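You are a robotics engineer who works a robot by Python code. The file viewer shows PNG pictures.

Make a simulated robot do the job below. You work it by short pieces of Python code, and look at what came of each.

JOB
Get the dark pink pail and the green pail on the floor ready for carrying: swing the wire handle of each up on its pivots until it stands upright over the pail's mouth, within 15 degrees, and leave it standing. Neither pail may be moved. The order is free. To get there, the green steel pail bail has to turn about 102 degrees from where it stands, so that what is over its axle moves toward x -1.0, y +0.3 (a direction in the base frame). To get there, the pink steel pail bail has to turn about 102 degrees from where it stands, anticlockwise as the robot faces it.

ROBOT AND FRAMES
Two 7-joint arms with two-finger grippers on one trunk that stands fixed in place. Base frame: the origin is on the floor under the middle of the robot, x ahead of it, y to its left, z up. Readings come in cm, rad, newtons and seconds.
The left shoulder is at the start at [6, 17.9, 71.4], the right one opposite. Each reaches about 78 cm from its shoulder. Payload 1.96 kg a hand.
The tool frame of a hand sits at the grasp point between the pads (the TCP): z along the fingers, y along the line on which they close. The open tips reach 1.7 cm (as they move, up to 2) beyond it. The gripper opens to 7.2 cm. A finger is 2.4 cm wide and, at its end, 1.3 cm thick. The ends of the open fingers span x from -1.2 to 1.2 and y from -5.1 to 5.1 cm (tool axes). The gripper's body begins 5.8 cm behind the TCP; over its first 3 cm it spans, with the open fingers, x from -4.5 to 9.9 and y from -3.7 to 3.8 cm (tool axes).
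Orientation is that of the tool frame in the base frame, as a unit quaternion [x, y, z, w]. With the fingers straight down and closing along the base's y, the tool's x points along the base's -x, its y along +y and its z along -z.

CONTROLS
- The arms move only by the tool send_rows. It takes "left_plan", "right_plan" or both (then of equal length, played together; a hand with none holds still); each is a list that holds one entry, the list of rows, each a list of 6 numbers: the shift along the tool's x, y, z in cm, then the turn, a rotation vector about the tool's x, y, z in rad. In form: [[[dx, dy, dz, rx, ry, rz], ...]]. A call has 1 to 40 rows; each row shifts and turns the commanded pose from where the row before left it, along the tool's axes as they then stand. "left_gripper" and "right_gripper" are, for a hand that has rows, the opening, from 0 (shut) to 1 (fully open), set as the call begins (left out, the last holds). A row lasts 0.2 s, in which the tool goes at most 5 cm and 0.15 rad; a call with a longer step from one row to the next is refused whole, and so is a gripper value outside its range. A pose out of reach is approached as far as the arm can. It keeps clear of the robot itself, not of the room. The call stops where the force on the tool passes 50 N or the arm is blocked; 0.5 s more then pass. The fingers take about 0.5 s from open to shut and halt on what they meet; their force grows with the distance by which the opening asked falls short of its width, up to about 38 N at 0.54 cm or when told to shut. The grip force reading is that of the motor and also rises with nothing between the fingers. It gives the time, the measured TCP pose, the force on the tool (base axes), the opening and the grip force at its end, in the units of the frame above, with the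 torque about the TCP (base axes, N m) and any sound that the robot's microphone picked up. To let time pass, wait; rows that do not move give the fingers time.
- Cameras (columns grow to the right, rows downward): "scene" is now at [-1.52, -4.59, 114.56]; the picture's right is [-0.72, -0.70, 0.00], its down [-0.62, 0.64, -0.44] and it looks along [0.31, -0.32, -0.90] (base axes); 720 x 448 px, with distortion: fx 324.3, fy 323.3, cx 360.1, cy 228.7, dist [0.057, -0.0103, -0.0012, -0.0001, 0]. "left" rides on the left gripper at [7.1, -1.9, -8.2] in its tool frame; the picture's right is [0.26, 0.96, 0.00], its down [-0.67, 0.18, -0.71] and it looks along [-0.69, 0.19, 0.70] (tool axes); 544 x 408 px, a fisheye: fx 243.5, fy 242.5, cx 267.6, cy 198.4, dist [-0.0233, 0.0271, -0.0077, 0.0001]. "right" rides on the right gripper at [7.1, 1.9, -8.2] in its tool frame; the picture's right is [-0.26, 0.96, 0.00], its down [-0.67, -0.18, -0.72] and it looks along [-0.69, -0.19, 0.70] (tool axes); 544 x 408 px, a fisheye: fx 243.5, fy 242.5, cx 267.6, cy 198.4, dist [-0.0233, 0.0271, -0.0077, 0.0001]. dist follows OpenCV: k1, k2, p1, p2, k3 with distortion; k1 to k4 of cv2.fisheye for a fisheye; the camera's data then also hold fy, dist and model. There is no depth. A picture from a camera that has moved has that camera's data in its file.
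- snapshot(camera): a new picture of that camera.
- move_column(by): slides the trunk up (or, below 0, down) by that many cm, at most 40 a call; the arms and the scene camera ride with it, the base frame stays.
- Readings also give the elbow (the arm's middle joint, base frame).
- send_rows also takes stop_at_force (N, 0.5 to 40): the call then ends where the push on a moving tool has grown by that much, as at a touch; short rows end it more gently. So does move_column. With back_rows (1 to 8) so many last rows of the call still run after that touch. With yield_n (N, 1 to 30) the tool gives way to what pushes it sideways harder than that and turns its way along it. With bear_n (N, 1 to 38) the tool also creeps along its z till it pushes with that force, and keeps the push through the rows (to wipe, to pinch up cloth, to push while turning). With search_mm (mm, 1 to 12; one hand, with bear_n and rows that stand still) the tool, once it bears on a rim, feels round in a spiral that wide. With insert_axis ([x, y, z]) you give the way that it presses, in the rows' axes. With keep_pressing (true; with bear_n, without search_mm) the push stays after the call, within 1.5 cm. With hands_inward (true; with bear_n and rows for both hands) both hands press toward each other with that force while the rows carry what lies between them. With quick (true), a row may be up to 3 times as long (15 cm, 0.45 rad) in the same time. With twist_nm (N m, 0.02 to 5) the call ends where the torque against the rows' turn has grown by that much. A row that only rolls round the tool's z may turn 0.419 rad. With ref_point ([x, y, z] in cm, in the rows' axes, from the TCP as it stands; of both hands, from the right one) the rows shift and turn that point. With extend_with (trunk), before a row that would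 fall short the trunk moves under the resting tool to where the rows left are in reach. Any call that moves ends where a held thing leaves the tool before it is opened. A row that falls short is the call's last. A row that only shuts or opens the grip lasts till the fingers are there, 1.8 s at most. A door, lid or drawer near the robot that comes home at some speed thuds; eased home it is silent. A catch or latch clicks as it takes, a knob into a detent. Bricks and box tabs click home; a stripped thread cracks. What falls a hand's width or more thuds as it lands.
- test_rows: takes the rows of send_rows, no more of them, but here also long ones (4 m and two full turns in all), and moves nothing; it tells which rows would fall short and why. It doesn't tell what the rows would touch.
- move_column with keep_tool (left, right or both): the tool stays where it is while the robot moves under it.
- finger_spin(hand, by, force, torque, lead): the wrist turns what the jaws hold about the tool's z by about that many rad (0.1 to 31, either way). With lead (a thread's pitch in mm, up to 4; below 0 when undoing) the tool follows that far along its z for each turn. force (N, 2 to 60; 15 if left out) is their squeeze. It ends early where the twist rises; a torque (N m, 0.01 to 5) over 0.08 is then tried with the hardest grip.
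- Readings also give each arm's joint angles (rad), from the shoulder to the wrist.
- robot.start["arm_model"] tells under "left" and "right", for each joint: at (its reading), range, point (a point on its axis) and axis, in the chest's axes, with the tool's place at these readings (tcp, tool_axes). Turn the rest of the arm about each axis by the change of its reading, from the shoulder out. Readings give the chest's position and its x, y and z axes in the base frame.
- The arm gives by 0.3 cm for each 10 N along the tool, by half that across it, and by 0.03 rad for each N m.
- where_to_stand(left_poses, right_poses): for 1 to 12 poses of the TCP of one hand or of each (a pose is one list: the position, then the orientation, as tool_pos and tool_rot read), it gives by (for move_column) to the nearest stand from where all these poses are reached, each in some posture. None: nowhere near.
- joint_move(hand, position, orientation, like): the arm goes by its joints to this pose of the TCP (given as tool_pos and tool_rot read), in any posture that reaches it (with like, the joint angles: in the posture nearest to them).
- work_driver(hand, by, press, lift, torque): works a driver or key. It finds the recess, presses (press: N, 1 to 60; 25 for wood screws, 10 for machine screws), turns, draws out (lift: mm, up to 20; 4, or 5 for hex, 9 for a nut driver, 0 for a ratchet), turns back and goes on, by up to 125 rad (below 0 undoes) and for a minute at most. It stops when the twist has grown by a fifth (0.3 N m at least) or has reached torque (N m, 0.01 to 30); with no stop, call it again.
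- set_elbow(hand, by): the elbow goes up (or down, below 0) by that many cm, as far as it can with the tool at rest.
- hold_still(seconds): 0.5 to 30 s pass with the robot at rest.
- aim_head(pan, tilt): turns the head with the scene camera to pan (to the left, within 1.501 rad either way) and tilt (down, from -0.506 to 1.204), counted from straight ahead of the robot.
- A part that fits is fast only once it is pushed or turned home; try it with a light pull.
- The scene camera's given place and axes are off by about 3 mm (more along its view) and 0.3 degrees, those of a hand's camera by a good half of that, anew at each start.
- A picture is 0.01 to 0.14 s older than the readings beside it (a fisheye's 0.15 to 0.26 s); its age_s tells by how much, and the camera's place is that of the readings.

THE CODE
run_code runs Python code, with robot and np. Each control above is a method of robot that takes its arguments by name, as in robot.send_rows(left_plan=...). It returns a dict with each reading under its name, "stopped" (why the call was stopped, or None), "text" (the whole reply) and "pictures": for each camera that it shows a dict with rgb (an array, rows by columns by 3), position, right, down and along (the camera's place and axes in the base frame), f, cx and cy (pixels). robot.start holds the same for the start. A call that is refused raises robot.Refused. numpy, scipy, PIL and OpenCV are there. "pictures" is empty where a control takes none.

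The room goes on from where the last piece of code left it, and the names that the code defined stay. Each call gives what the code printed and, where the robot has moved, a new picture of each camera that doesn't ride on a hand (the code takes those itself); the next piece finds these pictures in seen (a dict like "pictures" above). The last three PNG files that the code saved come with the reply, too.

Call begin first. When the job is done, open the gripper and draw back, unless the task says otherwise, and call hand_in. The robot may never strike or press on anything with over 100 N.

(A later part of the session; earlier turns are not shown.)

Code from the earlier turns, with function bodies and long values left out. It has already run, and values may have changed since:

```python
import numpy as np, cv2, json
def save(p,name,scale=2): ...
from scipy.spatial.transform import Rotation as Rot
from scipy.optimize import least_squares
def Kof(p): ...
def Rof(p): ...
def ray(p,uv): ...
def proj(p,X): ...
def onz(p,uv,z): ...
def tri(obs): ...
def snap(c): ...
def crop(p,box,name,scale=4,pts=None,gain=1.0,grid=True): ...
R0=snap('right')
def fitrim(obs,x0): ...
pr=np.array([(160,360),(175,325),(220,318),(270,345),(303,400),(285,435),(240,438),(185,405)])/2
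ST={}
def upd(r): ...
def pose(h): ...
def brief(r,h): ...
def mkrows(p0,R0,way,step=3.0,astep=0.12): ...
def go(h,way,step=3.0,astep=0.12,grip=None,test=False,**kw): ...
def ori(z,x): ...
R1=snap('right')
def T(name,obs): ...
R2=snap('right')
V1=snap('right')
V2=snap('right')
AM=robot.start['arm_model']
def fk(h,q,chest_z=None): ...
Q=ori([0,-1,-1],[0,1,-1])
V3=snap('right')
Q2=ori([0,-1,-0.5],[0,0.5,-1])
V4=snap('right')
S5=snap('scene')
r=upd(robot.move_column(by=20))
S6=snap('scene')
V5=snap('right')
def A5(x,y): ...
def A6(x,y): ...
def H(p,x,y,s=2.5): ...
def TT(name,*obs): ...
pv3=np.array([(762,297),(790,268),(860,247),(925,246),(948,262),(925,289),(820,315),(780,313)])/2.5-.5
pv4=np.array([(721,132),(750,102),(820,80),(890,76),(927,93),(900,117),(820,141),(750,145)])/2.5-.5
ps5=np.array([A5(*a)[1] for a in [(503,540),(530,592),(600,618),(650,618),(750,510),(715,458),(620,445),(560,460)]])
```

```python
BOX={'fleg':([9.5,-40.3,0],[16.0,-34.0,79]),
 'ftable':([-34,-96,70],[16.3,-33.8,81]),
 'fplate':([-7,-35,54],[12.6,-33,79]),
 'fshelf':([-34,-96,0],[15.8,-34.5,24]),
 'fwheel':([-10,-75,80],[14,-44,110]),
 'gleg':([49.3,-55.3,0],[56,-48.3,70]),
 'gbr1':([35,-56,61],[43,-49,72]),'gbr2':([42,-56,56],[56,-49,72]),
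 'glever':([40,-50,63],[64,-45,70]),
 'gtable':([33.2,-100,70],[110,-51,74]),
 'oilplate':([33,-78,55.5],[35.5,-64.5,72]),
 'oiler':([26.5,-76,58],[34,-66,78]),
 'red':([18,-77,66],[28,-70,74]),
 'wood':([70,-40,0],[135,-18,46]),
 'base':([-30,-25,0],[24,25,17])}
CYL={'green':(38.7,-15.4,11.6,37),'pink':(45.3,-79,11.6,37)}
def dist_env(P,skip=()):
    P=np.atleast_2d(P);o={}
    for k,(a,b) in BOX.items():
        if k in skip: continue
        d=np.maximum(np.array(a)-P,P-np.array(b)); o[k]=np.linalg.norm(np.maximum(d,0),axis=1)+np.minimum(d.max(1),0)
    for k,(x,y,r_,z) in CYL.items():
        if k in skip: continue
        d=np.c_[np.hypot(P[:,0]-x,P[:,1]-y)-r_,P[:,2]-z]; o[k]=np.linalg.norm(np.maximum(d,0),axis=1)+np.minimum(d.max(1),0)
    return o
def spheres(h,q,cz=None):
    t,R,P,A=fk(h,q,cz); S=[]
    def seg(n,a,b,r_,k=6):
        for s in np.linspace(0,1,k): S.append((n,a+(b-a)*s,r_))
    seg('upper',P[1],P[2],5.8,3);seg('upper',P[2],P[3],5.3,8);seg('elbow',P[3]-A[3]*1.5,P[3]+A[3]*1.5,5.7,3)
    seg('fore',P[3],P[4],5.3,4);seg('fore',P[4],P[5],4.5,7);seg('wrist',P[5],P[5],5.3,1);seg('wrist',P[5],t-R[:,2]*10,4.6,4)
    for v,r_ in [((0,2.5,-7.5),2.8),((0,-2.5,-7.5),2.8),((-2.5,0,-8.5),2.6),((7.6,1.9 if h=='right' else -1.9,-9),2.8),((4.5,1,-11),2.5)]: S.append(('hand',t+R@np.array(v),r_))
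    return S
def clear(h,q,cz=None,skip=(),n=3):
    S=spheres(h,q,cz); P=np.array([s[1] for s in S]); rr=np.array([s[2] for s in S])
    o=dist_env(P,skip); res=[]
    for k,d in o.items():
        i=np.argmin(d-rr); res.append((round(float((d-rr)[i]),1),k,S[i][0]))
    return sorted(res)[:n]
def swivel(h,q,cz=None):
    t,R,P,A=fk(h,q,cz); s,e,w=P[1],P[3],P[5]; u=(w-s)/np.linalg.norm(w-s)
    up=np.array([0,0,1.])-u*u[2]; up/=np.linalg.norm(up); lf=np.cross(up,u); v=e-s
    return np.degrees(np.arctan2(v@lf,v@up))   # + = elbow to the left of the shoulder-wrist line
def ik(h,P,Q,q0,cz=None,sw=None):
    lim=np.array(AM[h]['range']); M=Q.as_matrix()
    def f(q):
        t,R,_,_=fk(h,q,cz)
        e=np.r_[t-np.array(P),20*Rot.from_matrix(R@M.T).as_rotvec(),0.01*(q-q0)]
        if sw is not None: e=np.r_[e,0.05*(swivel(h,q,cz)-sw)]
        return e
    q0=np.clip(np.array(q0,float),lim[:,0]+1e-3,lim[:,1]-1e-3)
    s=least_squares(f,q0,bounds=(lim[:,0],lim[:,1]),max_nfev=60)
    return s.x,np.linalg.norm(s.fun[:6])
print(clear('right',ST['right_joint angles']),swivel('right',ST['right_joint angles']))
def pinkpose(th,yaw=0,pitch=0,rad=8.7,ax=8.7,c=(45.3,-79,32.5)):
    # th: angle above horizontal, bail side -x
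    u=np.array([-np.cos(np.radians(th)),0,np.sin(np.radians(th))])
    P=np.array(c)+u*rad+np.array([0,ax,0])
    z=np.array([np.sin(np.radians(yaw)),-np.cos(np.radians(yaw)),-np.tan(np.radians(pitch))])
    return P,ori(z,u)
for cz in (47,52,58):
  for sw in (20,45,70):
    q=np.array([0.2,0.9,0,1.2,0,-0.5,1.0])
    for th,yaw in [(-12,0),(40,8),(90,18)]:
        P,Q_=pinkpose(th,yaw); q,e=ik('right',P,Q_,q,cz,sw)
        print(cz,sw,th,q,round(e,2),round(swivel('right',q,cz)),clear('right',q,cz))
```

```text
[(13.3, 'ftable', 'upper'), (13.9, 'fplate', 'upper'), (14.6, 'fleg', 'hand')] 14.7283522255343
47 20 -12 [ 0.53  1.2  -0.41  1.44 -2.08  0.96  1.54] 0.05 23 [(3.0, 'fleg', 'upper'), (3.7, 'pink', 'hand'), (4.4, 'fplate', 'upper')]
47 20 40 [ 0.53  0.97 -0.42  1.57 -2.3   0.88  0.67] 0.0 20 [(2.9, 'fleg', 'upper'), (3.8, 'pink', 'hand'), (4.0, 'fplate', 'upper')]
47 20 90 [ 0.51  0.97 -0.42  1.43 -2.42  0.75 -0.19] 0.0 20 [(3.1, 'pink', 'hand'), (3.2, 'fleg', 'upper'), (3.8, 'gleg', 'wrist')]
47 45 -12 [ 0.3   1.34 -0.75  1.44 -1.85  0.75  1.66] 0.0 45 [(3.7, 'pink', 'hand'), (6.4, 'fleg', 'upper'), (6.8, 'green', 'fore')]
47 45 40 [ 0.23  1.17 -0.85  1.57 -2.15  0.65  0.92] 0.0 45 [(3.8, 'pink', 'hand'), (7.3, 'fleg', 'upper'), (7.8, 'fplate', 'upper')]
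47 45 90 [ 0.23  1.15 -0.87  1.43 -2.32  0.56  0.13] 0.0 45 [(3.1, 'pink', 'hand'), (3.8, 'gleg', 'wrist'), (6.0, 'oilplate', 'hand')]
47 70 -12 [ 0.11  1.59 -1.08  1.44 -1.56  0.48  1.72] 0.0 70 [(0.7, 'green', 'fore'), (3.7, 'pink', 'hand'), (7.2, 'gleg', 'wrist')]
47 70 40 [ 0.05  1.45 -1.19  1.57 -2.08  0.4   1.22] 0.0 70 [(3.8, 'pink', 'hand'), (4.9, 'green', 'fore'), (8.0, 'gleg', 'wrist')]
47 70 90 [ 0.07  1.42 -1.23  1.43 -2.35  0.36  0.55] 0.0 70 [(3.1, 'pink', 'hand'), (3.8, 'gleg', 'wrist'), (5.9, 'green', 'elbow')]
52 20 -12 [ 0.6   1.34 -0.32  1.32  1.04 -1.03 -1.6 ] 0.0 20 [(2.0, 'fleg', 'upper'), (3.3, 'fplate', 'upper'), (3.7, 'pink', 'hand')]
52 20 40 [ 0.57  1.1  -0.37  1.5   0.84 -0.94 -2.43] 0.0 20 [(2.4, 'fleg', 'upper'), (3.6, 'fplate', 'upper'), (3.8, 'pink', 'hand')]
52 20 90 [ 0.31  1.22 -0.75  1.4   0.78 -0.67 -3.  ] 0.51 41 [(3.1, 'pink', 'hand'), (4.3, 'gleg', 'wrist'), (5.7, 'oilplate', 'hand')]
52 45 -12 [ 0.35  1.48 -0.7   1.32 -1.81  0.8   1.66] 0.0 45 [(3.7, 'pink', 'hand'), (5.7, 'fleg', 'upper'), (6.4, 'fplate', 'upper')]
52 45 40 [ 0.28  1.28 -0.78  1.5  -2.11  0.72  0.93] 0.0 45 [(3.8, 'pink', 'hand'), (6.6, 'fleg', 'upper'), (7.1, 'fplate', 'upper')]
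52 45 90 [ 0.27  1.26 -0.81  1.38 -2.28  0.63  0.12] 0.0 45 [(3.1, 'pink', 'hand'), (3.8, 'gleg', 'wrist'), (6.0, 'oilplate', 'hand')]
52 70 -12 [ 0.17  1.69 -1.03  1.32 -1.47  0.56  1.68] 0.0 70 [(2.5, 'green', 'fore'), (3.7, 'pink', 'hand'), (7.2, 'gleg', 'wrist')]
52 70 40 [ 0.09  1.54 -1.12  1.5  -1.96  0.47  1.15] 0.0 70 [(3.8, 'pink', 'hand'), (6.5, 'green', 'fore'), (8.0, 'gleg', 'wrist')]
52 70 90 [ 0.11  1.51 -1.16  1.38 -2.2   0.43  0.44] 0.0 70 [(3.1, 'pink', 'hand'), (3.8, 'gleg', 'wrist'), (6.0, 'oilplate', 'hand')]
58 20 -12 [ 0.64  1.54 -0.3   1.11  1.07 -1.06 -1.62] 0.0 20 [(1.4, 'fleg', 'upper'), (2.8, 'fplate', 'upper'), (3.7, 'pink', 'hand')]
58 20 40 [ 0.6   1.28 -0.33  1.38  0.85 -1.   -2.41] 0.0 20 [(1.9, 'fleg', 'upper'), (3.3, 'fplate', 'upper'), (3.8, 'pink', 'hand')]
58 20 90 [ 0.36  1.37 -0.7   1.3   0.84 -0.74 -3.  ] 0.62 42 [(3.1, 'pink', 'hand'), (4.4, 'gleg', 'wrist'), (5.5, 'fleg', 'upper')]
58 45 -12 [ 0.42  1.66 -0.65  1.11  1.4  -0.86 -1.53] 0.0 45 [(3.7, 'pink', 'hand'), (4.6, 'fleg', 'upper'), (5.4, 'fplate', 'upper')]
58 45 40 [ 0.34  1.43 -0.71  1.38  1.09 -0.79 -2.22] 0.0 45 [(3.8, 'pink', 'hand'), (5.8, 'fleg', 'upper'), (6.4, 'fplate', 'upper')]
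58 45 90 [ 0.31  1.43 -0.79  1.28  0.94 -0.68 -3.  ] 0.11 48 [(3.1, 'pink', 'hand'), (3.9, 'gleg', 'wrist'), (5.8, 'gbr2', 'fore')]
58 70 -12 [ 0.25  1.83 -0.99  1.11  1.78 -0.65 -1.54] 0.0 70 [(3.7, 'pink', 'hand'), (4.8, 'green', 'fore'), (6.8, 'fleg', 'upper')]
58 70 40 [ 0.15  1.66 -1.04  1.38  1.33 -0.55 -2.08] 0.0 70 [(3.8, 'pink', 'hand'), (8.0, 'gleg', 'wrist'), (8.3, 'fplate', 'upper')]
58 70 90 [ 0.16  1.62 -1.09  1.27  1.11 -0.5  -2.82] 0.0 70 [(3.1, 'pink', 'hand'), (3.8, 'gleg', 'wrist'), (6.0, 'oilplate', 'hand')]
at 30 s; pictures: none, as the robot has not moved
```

```python
def stat(h='right',skip=()):
    q=ST[h+'_joint angles']; print('   swivel',round(swivel(h,q)),'clear',clear(h,q,skip=skip,n=4))
r=upd(robot.move_column(by=-20)); brief(r,'right'); stat()
QB=ori([0,-1,-0.45],[-1,0,0])
q=np.array(ST['right_joint angles'])
for cz in (71,60,48):
    for sw in (20,45):
        q_,e=ik('right',(32,-42,48),QB,np.array([0,0.8,-.5,2,-1.6,.9,1.5]),cz,sw); print(cz,sw,q_,round(e,2),round(swivel('right',q_,cz)),clear('right',q_,cz))
go('right',[((32,-34,54),QB)],test=True)
```

```text
t 33.4 stop None | right [32.11, -29.97, 55.99] [0.601, 0.601, -0.372, 0.373] F [0.1, 0.2, -0.3] T [-0.01, 0.03, 0.03] w 7.22 gf 0.0 
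   q [-0.693, 0.546, -0.506, 2.417, -1.101, 0.953, 2.784] elb [19.82, -8.26, 93.05] chest 71.63
   swivel 15 clear [(9.5, 'fplate', 'upper'), (10.3, 'ftable', 'upper'), (10.8, 'fleg', 'upper'), (13.6, 'green', 'hand')]
71 20 [-0.16  0.89 -0.39  2.28 -1.67  0.85  1.59] 0.0 20 [(5.7, 'fleg', 'hand'), (9.5, 'fplate', 'upper'), (10.3, 'ftable', 'upper')]
71 45 [-0.58  1.12 -0.75  2.28 -1.43  0.48  1.58] 0.0 45 [(5.7, 'fleg', 'hand'), (9.5, 'fplate', 'upper'), (10.3, 'ftable', 'upper')]
60 20 [-0.49  0.51 -0.77  2.43 -1.5   0.78  1.2 ] 0.0 20 [(5.7, 'fleg', 'hand'), (9.5, 'fplate', 'upper'), (11.6, 'green', 'hand')]
60 45 [-0.87  0.86 -1.16  2.43 -1.15  0.41  1.04] 0.0 45 [(5.7, 'fleg', 'hand'), (9.5, 'fplate', 'upper'), (11.6, 'green', 'hand')]
48 20 [-1.4   0.34 -1.76  2.4  -1.2   0.8   0.59] 0.0 20 [(5.7, 'fleg', 'hand'), (9.7, 'fplate', 'hand'), (11.6, 'green', 'hand')]
48 45 [-1.26  0.76 -1.74  2.4  -0.68  0.49  0.22] 0.0 45 [(5.7, 'fleg', 'hand'), (9.7, 'fplate', 'hand'), (11.6, 'green', 'hand')]
every row is in reach
at 33 s; pictures: scene
```

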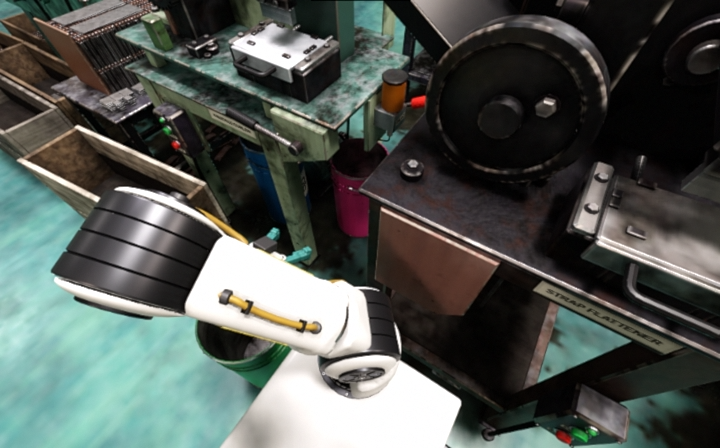

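```python
go('right',[((34,-34,53),QB)]); stat()
go('right',[((35,-44,48),QB)],step=2); stat()
V6=snap('right'); crop(V6,(0,0,544,408),'a.png',2.5,gain=1.3)
```

```text
t 36.7 stop None | right [33.98, -34.03, 52.98] [0.0, 0.84, -0.543, -0.004] F [0.4, 0.4, -1.6] T [-0.02, 0.02, 0.0] w 7.22 gf 0.0 
   q [-0.723, 0.806, -0.665, 2.32, -1.103, 0.756, 1.225] elb [23.39, -5.34, 88.13] chest 71.36
   swivel 29 clear [(9.5, 'fplate', 'upper'), (10.3, 'ftable', 'upper'), (10.9, 'fleg', 'upper'), (14.1, 'green', 'hand')]
t 38.6 stop None | right [34.85, -44.11, 48.02] [0.002, 0.841, -0.541, 0.002] F [0.2, 0.4, 0.0] T [0.0, 0.0, 0.01] w 7.22 gf 0.1 
   q [-0.518, 1.166, -0.782, 2.154, -1.346, 0.445, 1.45] elb [29.61, -7.1, 79.79] chest 71.36
   swivel 47 clear [(8.3, 'fleg', 'hand'), (9.5, 'fplate', 'upper'), (10.0, 'glever', 'hand'), (10.3, 'ftable', 'upper')]
at 39 s; pictures: scene, a.png
```

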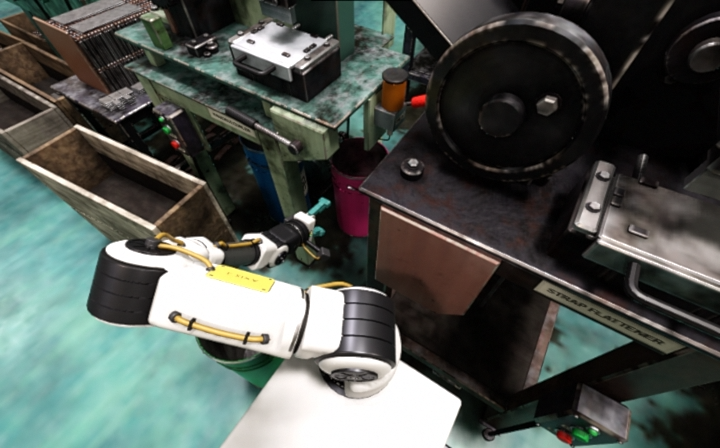

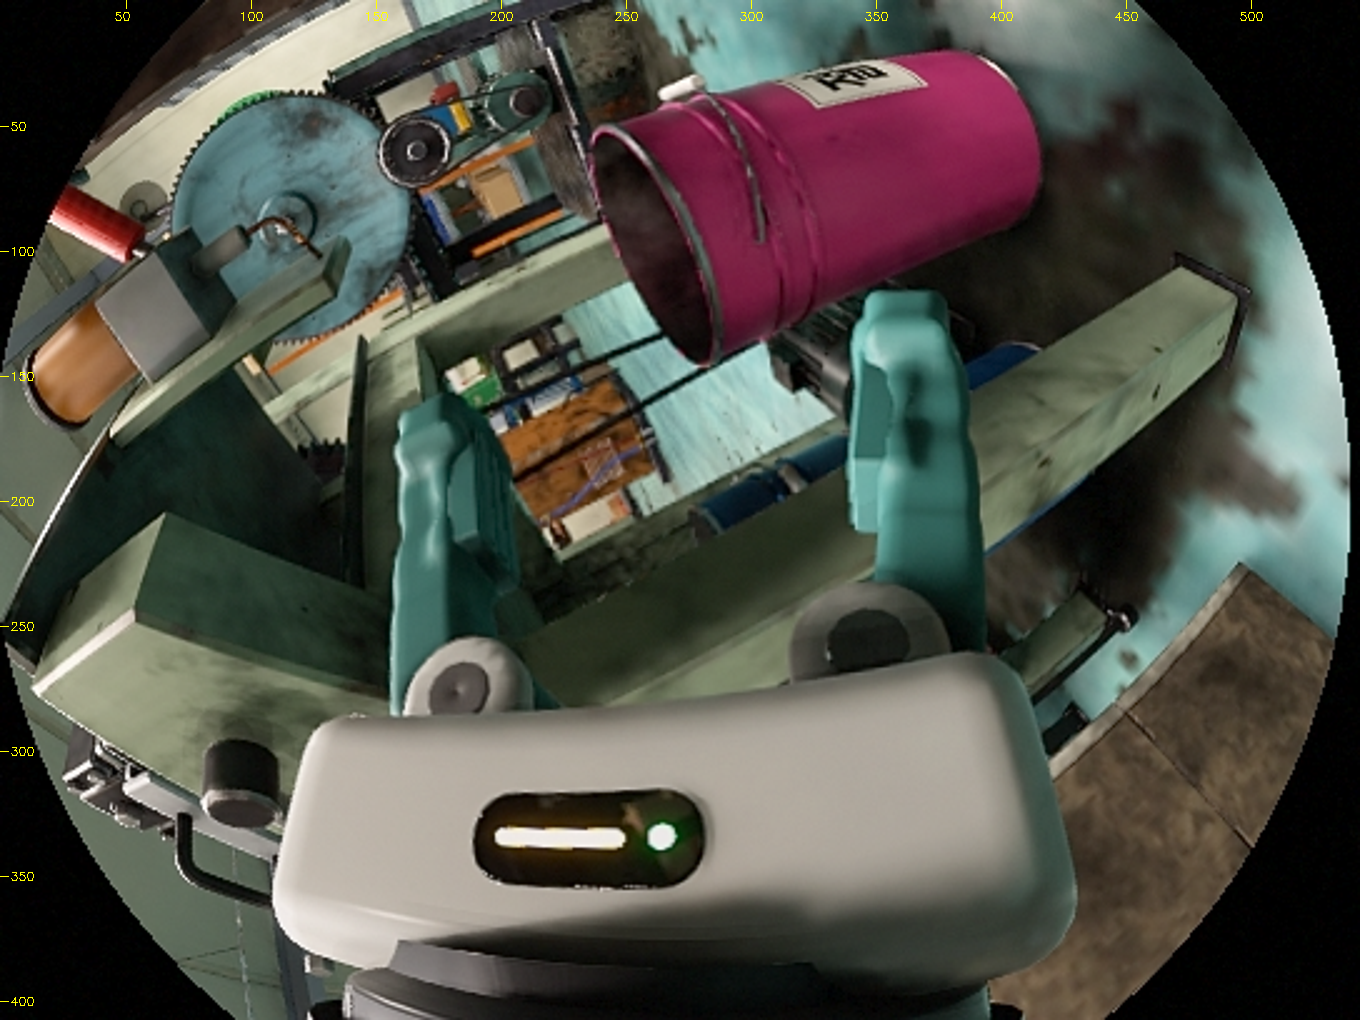

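```python
r=upd(robot.move_column(by=-8,keep_tool='right')); brief(r,'right'); stat()
go('right',[((35,-51,46),QB)],step=2); stat()
V7=snap('right'); crop(V7,(150,0,450,200),'a.png',4.5,gain=1.3)
r=upd(robot.move_column(by=-7,keep_tool='right')); brief(r,'right'); stat()
brief(r,'left')
```

```text
t 40.4 stop None | right [34.94, -44.1, 47.97] [0.002, 0.841, -0.541, 0.002] F [-0.5, 0.3, 0.0] T [-0.01, 0.03, 0.01] w 7.22 gf 0.2 
   q [-0.581, 0.869, -0.909, 2.267, -1.335, 0.508, 1.208] elb [25.91, -7.93, 79.46] chest 63.68
   swivel 38 clear [(8.5, 'fleg', 'hand'), (9.4, 'fplate', 'upper'), (9.8, 'glever', 'hand'), (10.2, 'gbr1', 'hand')]
t 41.8 stop None | right [34.99, -51.01, 46.06] [0.0, 0.839, -0.545, -0.004] F [-0.1, 0.8, -0.2] T [-0.03, 0.0, 0.01] w 7.22 gf 0.1 
   q [-0.405, 1.086, -0.963, 2.129, -1.531, 0.328, 1.393] elb [29.81, -10.73, 74.6] chest 63.68
   swivel 49 clear [(6.3, 'gbr2', 'hand'), (7.3, 'gbr1', 'hand'), (8.7, 'fleg', 'hand'), (9.2, 'glever', 'wrist')]
t 43.5 stop None | right [35.02, -51.11, 46.07] [0.0, 0.839, -0.544, -0.004] F [1.5, -1.1, -0.4] T [0.01, -0.03, 0.02] w 7.22 gf 0.1 
   q [-0.463, 0.82, -1.073, 2.183, -1.421, 0.387, 1.052] elb [25.98, -11.18, 73.94] chest 56.65
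   swivel 40 clear [(6.3, 'gbr2', 'hand'), (7.3, 'gbr1', 'hand'), (8.7, 'fleg', 'hand'), (9.2, 'glever', 'wrist')]
t 43.5 stop None | left [32.16, 29.93, 46.85] [0.004, 1.0, -0.001, 0.0] F [-1.1, 0.1, -0.3] T [-0.03, 0.01, 0.01] w 7.18 gf 0.1 
   q [-0.01, -0.023, -0.442, 2.307, -0.014, 0.855, -0.429] elb [8.46, 19.43, 83.77] chest 56.65
at 44 s; pictures: scene, a.png
```

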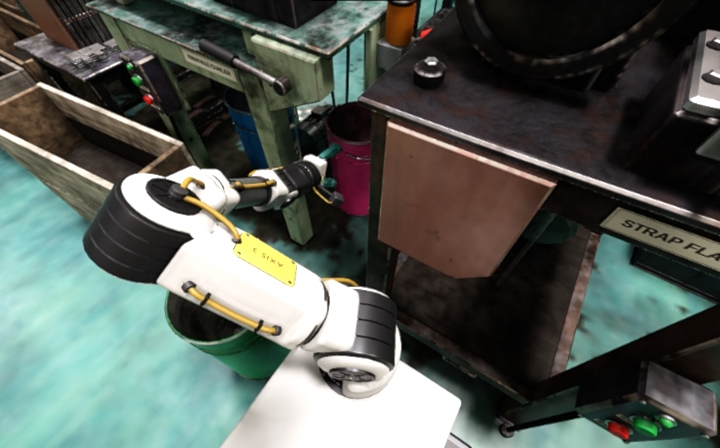

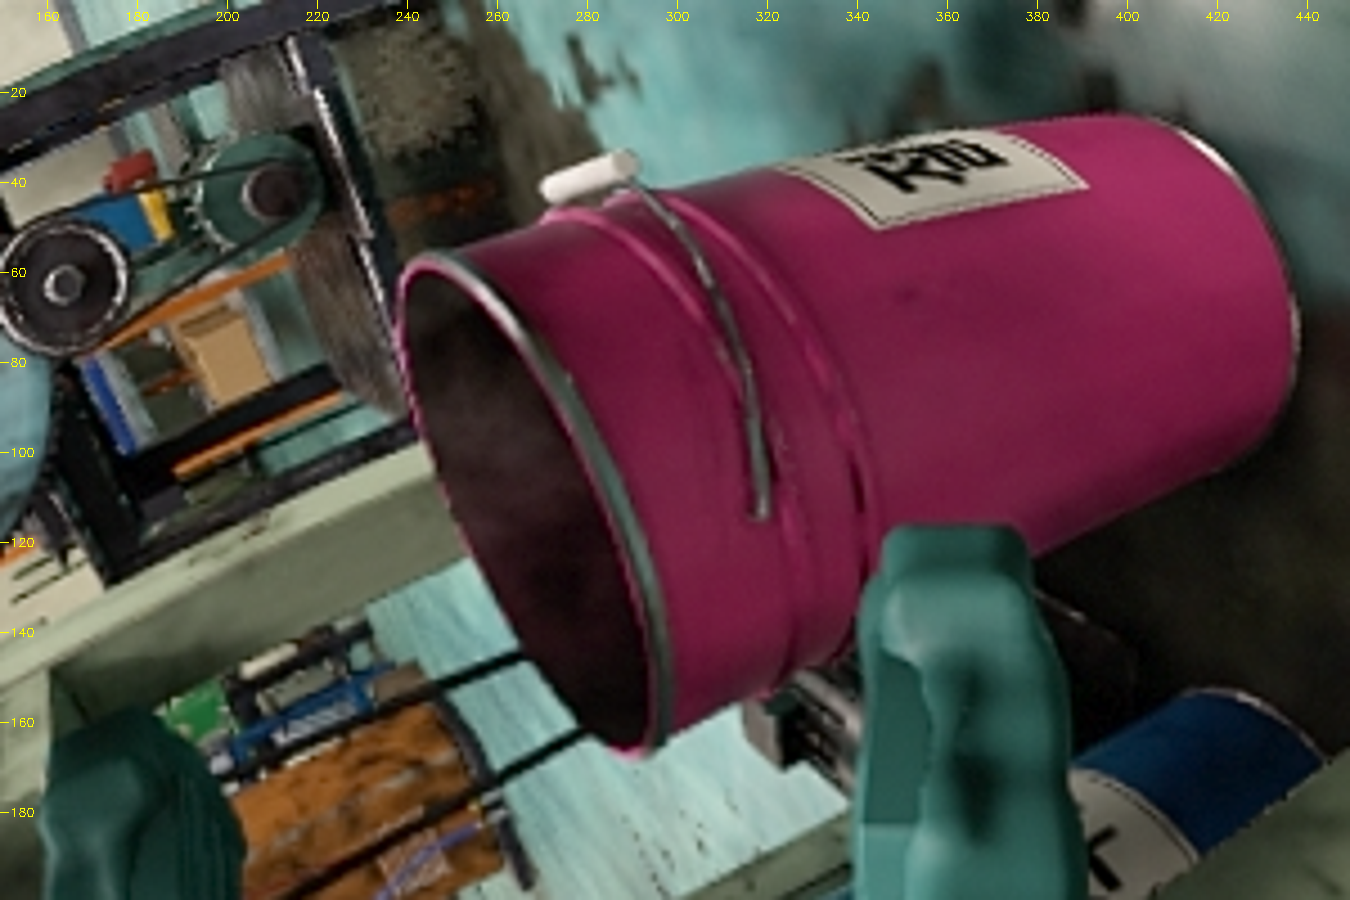

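```python
def simpath(h,way,skip=(),dsw=(0,),n=2):
    p,R=pose(h); q=np.array(ST[h+'_joint angles']); sw0=swivel(h,q)
    for d in dsw:
        qq=q.copy()
        for P,Q_ in way:
            qq,e=ik(h,P,Q_,qq,None,sw0+d); print('  dsw',d,np.round(P,1),qq,round(e,2),clear(h,qq,skip=skip,n=n+1))
r=upd(robot.move_column(by=-5,keep_tool='right')); brief(r,'right'); stat()
QC=ori([0,-1,-0.3],[-1,0,0])
simpath('right',[((34,-57,42),QC),((33,-62,38),QC),((32,-64,33),QC)],dsw=(0,15))
go('right',[((34,-57,42),QC)],step=2); stat()
V8=snap('right'); crop(V8,(150,0,450,200),'a.png',4.5,gain=1.3)
```

```text
t 45.1 stop None | right [35.0, -51.02, 46.1] [0.0, 0.839, -0.544, -0.004] F [-0.8, 0.0, 0.3] T [0.0, 0.02, 0.02] w 7.22 gf 0.1 
   q [-0.515, 0.611, -1.141, 2.183, -1.344, 0.485, 0.796] elb [22.12, -12.54, 73.05] chest 51.52
   swivel 32 clear [(6.4, 'gbr2', 'hand'), (7.4, 'gbr1', 'hand'), (8.7, 'fleg', 'hand'), (9.3, 'glever', 'wrist')]
  dsw 0 [ 34 -57  42] [-0.11  0.76 -0.85  2.09 -1.84  0.59  1.3 ] 0.0 [(9.2, 'gbr2', 'wrist'), (9.7, 'fplate', 'upper'), (10.0, 'fleg', 'hand')]
  dsw 0 [ 33 -62  38] [ 0.14  0.89 -0.72  1.95 -2.02  0.61  1.46] 0.0 [(8.4, 'fplate', 'upper'), (8.5, 'fleg', 'upper'), (9.2, 'ftable', 'elbow')]
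  dsw 0 [ 32 -64  33] [ 0.28  1.03 -0.61  1.86 -2.11  0.67  1.57] 0.0 [(6.7, 'fleg', 'upper'), (7.0, 'fplate', 'upper'), (9.2, 'ftable', 'elbow')]
  dsw 15 [ 34 -57  42] [-0.29  0.96 -1.08  2.09 -1.78  0.38  1.41] 0.0 [(9.2, 'gbr2', 'wrist'), (9.7, 'fplate', 'upper'), (10.0, 'fleg', 'hand')]
  dsw 15 [ 33 -62  38] [-0.04  1.06 -0.95  1.95 -2.01  0.42  1.64] 0.0 [(9.7, 'fplate', 'upper'), (10.6, 'fleg', 'upper'), (11.0, 'gbr2', 'wrist')]
  dsw 15 [ 32 -64  33] [ 0.1   1.18 -0.84  1.86 -2.09  0.5   1.75] 0.0 [(8.8, 'fplate', 'upper'), (9.2, 'fleg', 'upper'), (10.2, 'fshelf', 'hand')]
t 46.4 stop None | right [34.08, -57.12, 41.93] [-0.001, 0.801, -0.598, 0.004] F [0.4, 0.0, -0.5] T [0.01, 0.01, 0.02] w 7.22 gf 0.1 
   q [-0.321, 0.991, -1.112, 2.1, -1.81, 0.354, 1.473] elb [29.16, -13.6, 64.93] chest 51.52
   swivel 49 clear [(9.2, 'gbr2', 'wrist'), (9.7, 'fplate', 'upper'), (10.0, 'fleg', 'hand'), (10.3, 'gleg', 'hand')]
at 46 s; pictures: scene, a.png
```

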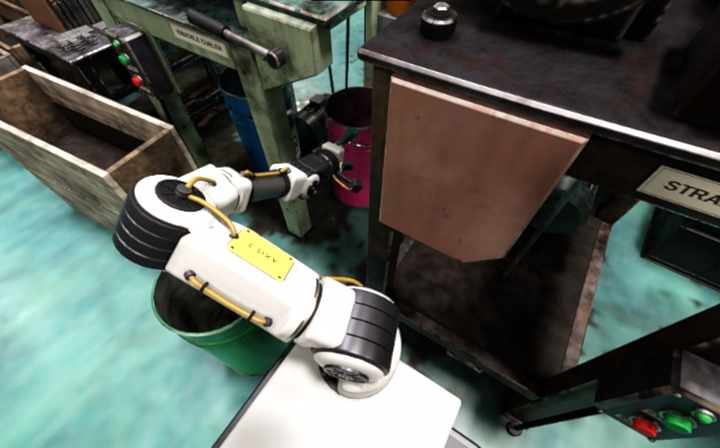

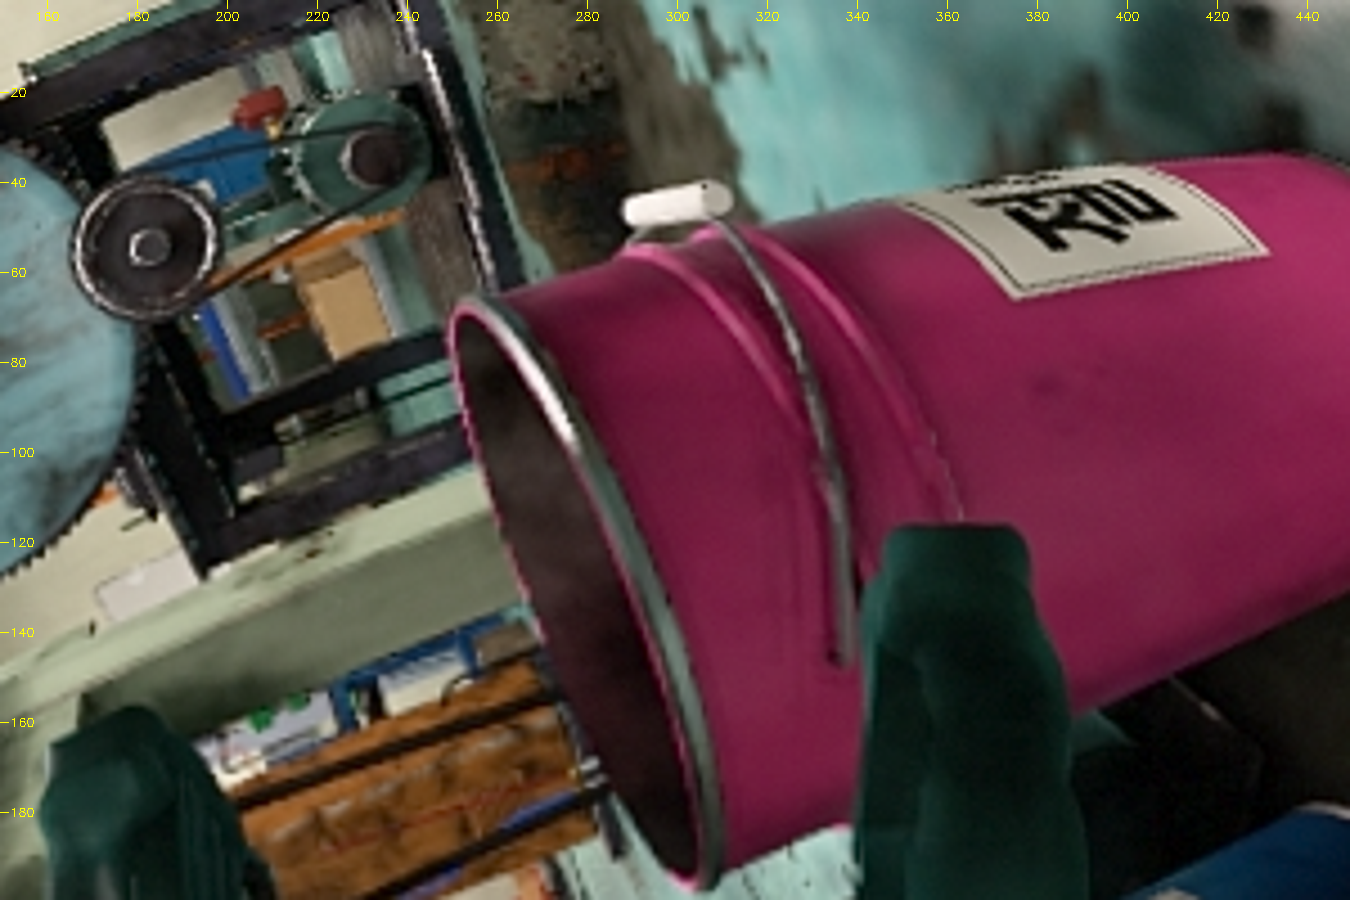

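```python
QU=ori([0.1,-1,-0.1],[-0.3,0,1])
QH=ori([0,-1,-0.15],[-1,0,0])
simpath('right',[((37,-62,41),QU),((32,-63,33),QH)],dsw=(0,))
go('right',[((37,-62,41),QU)],step=2); stat()
V9=snap('right'); crop(V9,(100,0,450,280),'a.png',3.8,gain=1.3)
go('right',[((32,-63,33),QH)],step=2); stat()
V10=snap('right'); crop(V10,(100,0,450,280),'b.png',3.8,gain=1.3)
```

```text
dsw 0 [ 37 -62  41] [-0.09  1.12 -0.96  1.9  -2.04  0.58  0.4 ] 0.0 [(7.9, 'gleg', 'hand'), (9.5, 'gbr2', 'hand'), (9.7, 'fplate', 'upper')]
  dsw 0 [ 32 -63  33] [ 0.06  1.26 -0.82  1.86 -1.99  0.66  1.76] 0.0 [(7.6, 'green', 'fore'), (9.1, 'fplate', 'upper'), (9.3, 'fshelf', 'hand')]
t 49.0 stop None | right [37.11, -61.9, 40.99] [-0.472, 0.571, -0.558, -0.374] F [0.6, 0.3, 0.2] T [0.0, -0.01, 0.01] w 7.22 gf 0.0 
   q [-0.255, 1.401, -1.21, 1.904, -2.056, 0.325, 0.693] elb [32.46, -14.22, 55.07] chest 51.52
   swivel 71 clear [(7.6, 'green', 'fore'), (7.8, 'gleg', 'hand'), (9.3, 'gbr2', 'hand'), (9.6, 'gbr1', 'hand')]
t 51.6 stop None | right [31.8, -63.12, 32.91] [0.002, 0.758, -0.653, -0.001] F [0.2, 0.3, -0.2] T [-0.01, 0.0, 0.02] w 7.22 gf 0.0 
   q [0.04, 1.255, -0.84, 1.88, -1.993, 0.642, 1.775] elb [32.37, -21.65, 57.41] chest 51.18
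   swivel 50 clear [(7.5, 'green', 'fore'), (9.2, 'fplate', 'upper'), (9.2, 'fshelf', 'hand'), (10.0, 'fleg', 'upper')]
at 52 s; pictures: scene, a.png, b.png
```

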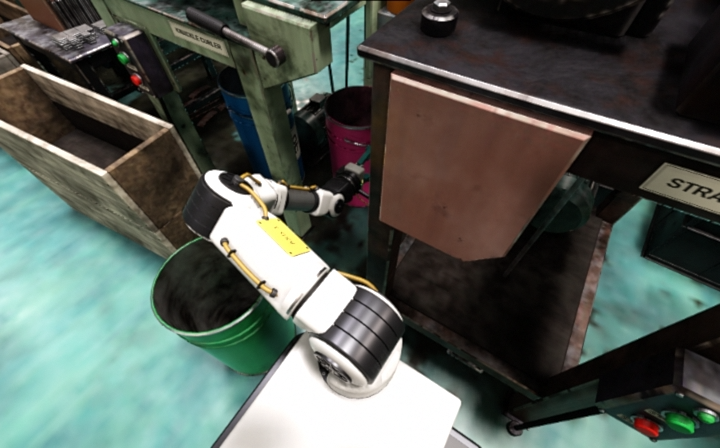

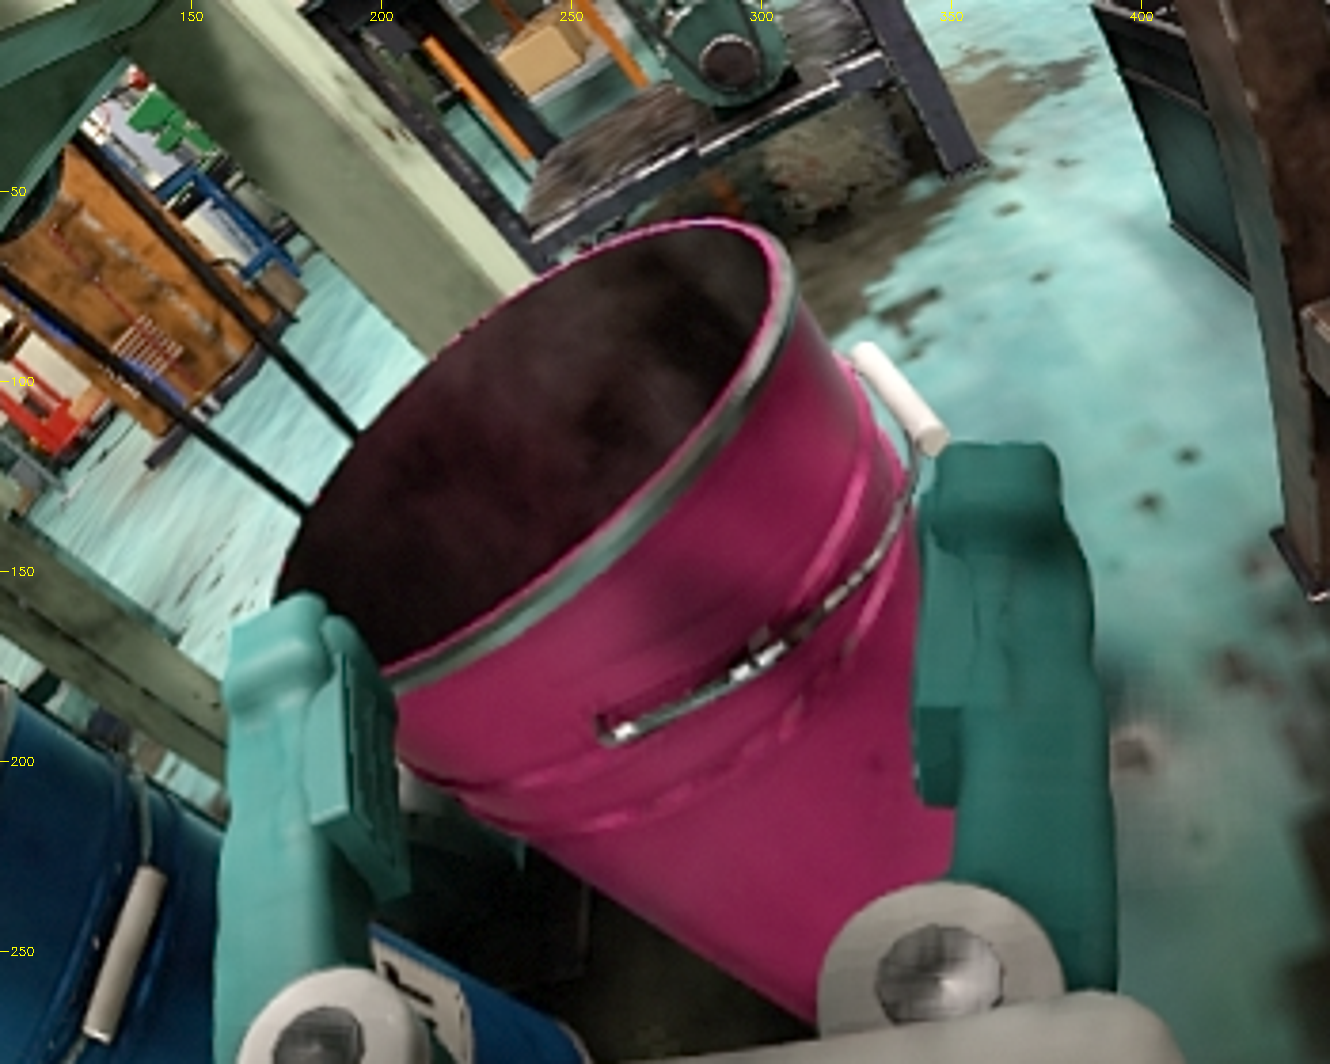

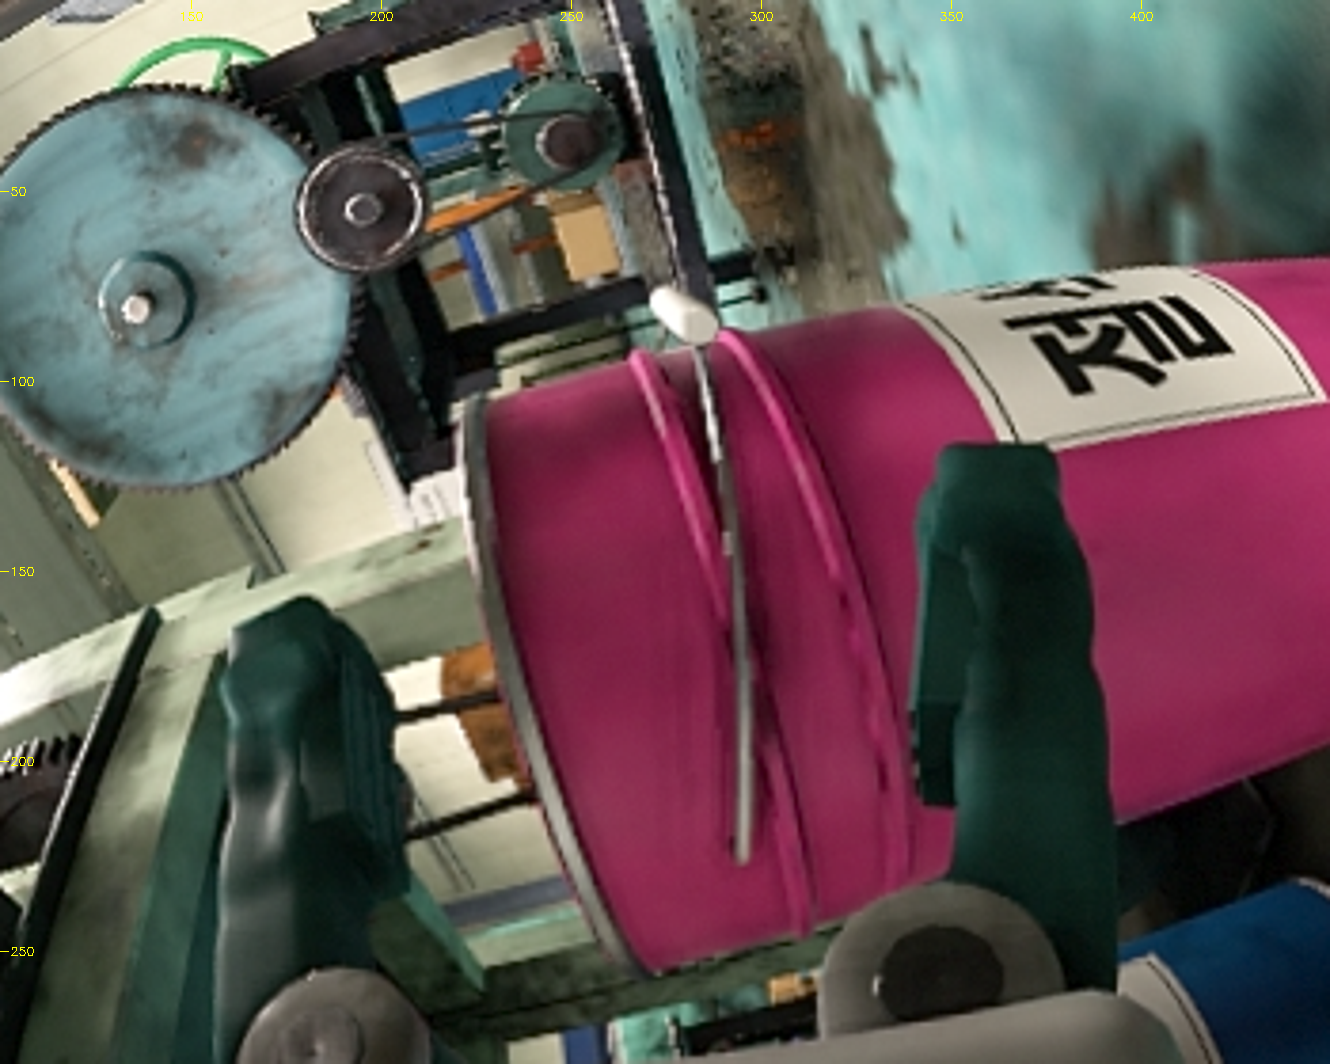

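```python
def C(p,x,y,x0,y0,s): return (p,(x0+x/s-.5,y0+y/s-.5))
c6=lambda x,y:C(V6,x,y,0,0,2.5); c7=lambda x,y:C(V7,x,y,150,0,4.5); c8=lambda x,y:C(V8,x,y,150,0,4.5); c9=lambda x,y:C(V9,x,y,100,0,3.8); c10=lambda x,y:C(V10,x,y,100,0,3.8)
pv=TT('pivot outer',c6(762,239),c7(763,513),c8(845,659),c9(608,738),c10(742,857))
gn=TT('grip near',c6(697,83),c7(624,166),c8(714,200),c9(932,440),c10(700,324))
gf=TT('grip far',c6(665,95),c7(551,188),c8(635,212),c9(864,353),c10(663,298))
rimobs=[c7(*a) for a in [(440,262),(510,312),(570,400),(630,530),(663,650),(658,735)]]+[c8(*a) for a in [(480,305),(530,362),(600,485),(660,630),(705,780),(712,870)]]+[c9(*a) for a in [(770,245),(785,300),(742,395),(660,492),(560,585),(450,660)]]+[c10(*a) for a in [(472,410),(478,520),(505,660),(555,810),(610,930)]]+[c6(*a) for a in[(620,133),(670,190),(705,270),(716,340)]]
rimfar=[c7(*a) for a in [(402,330),(430,450),(520,635),(600,735)]]+[c8(*a) for a in [(455,350),(490,495),(560,680),(650,840)]]+[c9(*a) for a in [(680,222),(560,272),(440,360),(340,465)]]
def raycurve(obs,curve):
    o=[]
    for p,uv in obs:
        q=proj(p,curve); a=q[:-1];b=q[1:]; ab=b-a; t=np.clip(((np.array(uv)-a)*ab).sum(1)/np.maximum((ab*ab).sum(1),1e-9),0,1)
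        d=np.array(uv)-(a+ab*t[:,None]); n=np.linalg.norm(d,axis=1); i=np.argmin(n)
        o.append(n[i]*np.sign(ab[i,0]*d[i,1]-ab[i,1]*d[i,0]))
    return np.array(o)
tt=np.linspace(0,2*np.pi,181)
def circ(x): return np.c_[x[0]+x[3]*np.cos(tt),x[1]+x[3]*np.sin(tt),x[2]+0*tt]
s=least_squares(lambda x:np.r_[raycurve(rimobs,circ(x)),raycurve(rimfar,circ(x+np.array([0,0,0.25,-0.1])))],[45,-79,36.5,10.5]); PR=s.x; print('rim',PR,np.std(s.fun))
wireobs=[c6(*a) for a in[(715,103),(738,140),(754,190)]]+[c7(*a) for a in [(655,203),(700,262),(735,345),(755,440)]]+[c8(*a) for a in[(735,237),(780,315),(815,415),(838,540),(845,620)]]+[c9(*a) for a in [(912,480),(880,550),(830,607),(760,660),(680,708)]]+[c10(*a) for a in [(703,375),(720,460),(735,570),(744,700),(745,800)]]
def bail(x,ph=np.linspace(0,np.pi,91),ang=None):
    cx,cy,cz,az,a,b,el=x[:7]
    if ang is not None: el=ang
    ax=np.array([np.cos(az),np.sin(az),0]); side=np.array([-np.sin(az),np.cos(az),0]); u=side*np.cos(el)+np.array([0,0,1])*np.sin(el)
    ph=np.atleast_1d(ph)
    return np.array([cx,cy,cz])+a*np.cos(ph)[:,None]*ax+b*np.sin(ph)[:,None]*u
def f(y):
    x=np.r_[PR[:2],y]
    return np.r_[raycurve(wireobs,bail(x)),8*(bail(x,0)[0]-pv),3*(bail(x,np.pi/2)[0]-(gn+gf)/2)]
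s=least_squares(f,[32,1.7,11.5,11.5,-0.2]); PB=np.r_[PR[:2],s.x]; print('bail',PB,np.degrees(PB[[3,6]]),np.std(s.fun),s.fun[-6:])
print('grip dir',np.degrees(np.arctan2(*(gn-gf)[[1,0]])),np.linalg.norm(gn-gf),'mid',(gn+gf)/2)
crop(V9,(100,0,450,280),'a.png',3.8,gain=1.3,pts=[circ(PR),bail(PB)]);crop(V10,(100,0,450,280),'b.png',3.8,gain=1.3,pts=[circ(PR),bail(PB)]);crop(R1,(100,50,250,170),'c.png',7,gain=1.3,pts=[circ(PR)[::3],bail(PB)[::3]])
```

```text
pivot outer [ 43.49 -69.41  32.28] [0.9 1.2 0.2 1.6 0.4]
grip near [ 33.63 -80.57  28.81] [0.3 1.7 0.2 2.  1. ]
grip far [ 34.79 -87.66  28.9 ] [0.6 1.7 0.5 2.  0.9]
rim [ 45.94 -80.96  36.46  10.77] 1.5621822152261653
bail [ 45.94 -80.96  32.23   1.79  11.62  12.07  -0.26] [102.35 -15.02] 1.0485538943465325 [-0.25 -1.68 -0.39  1.03  1.97  0.73]
grip dir 99.2961947877763 7.183857404989423 mid [ 34.21 -84.11  28.86]
at 52 s; pictures: a.png, b.png, c.png
```

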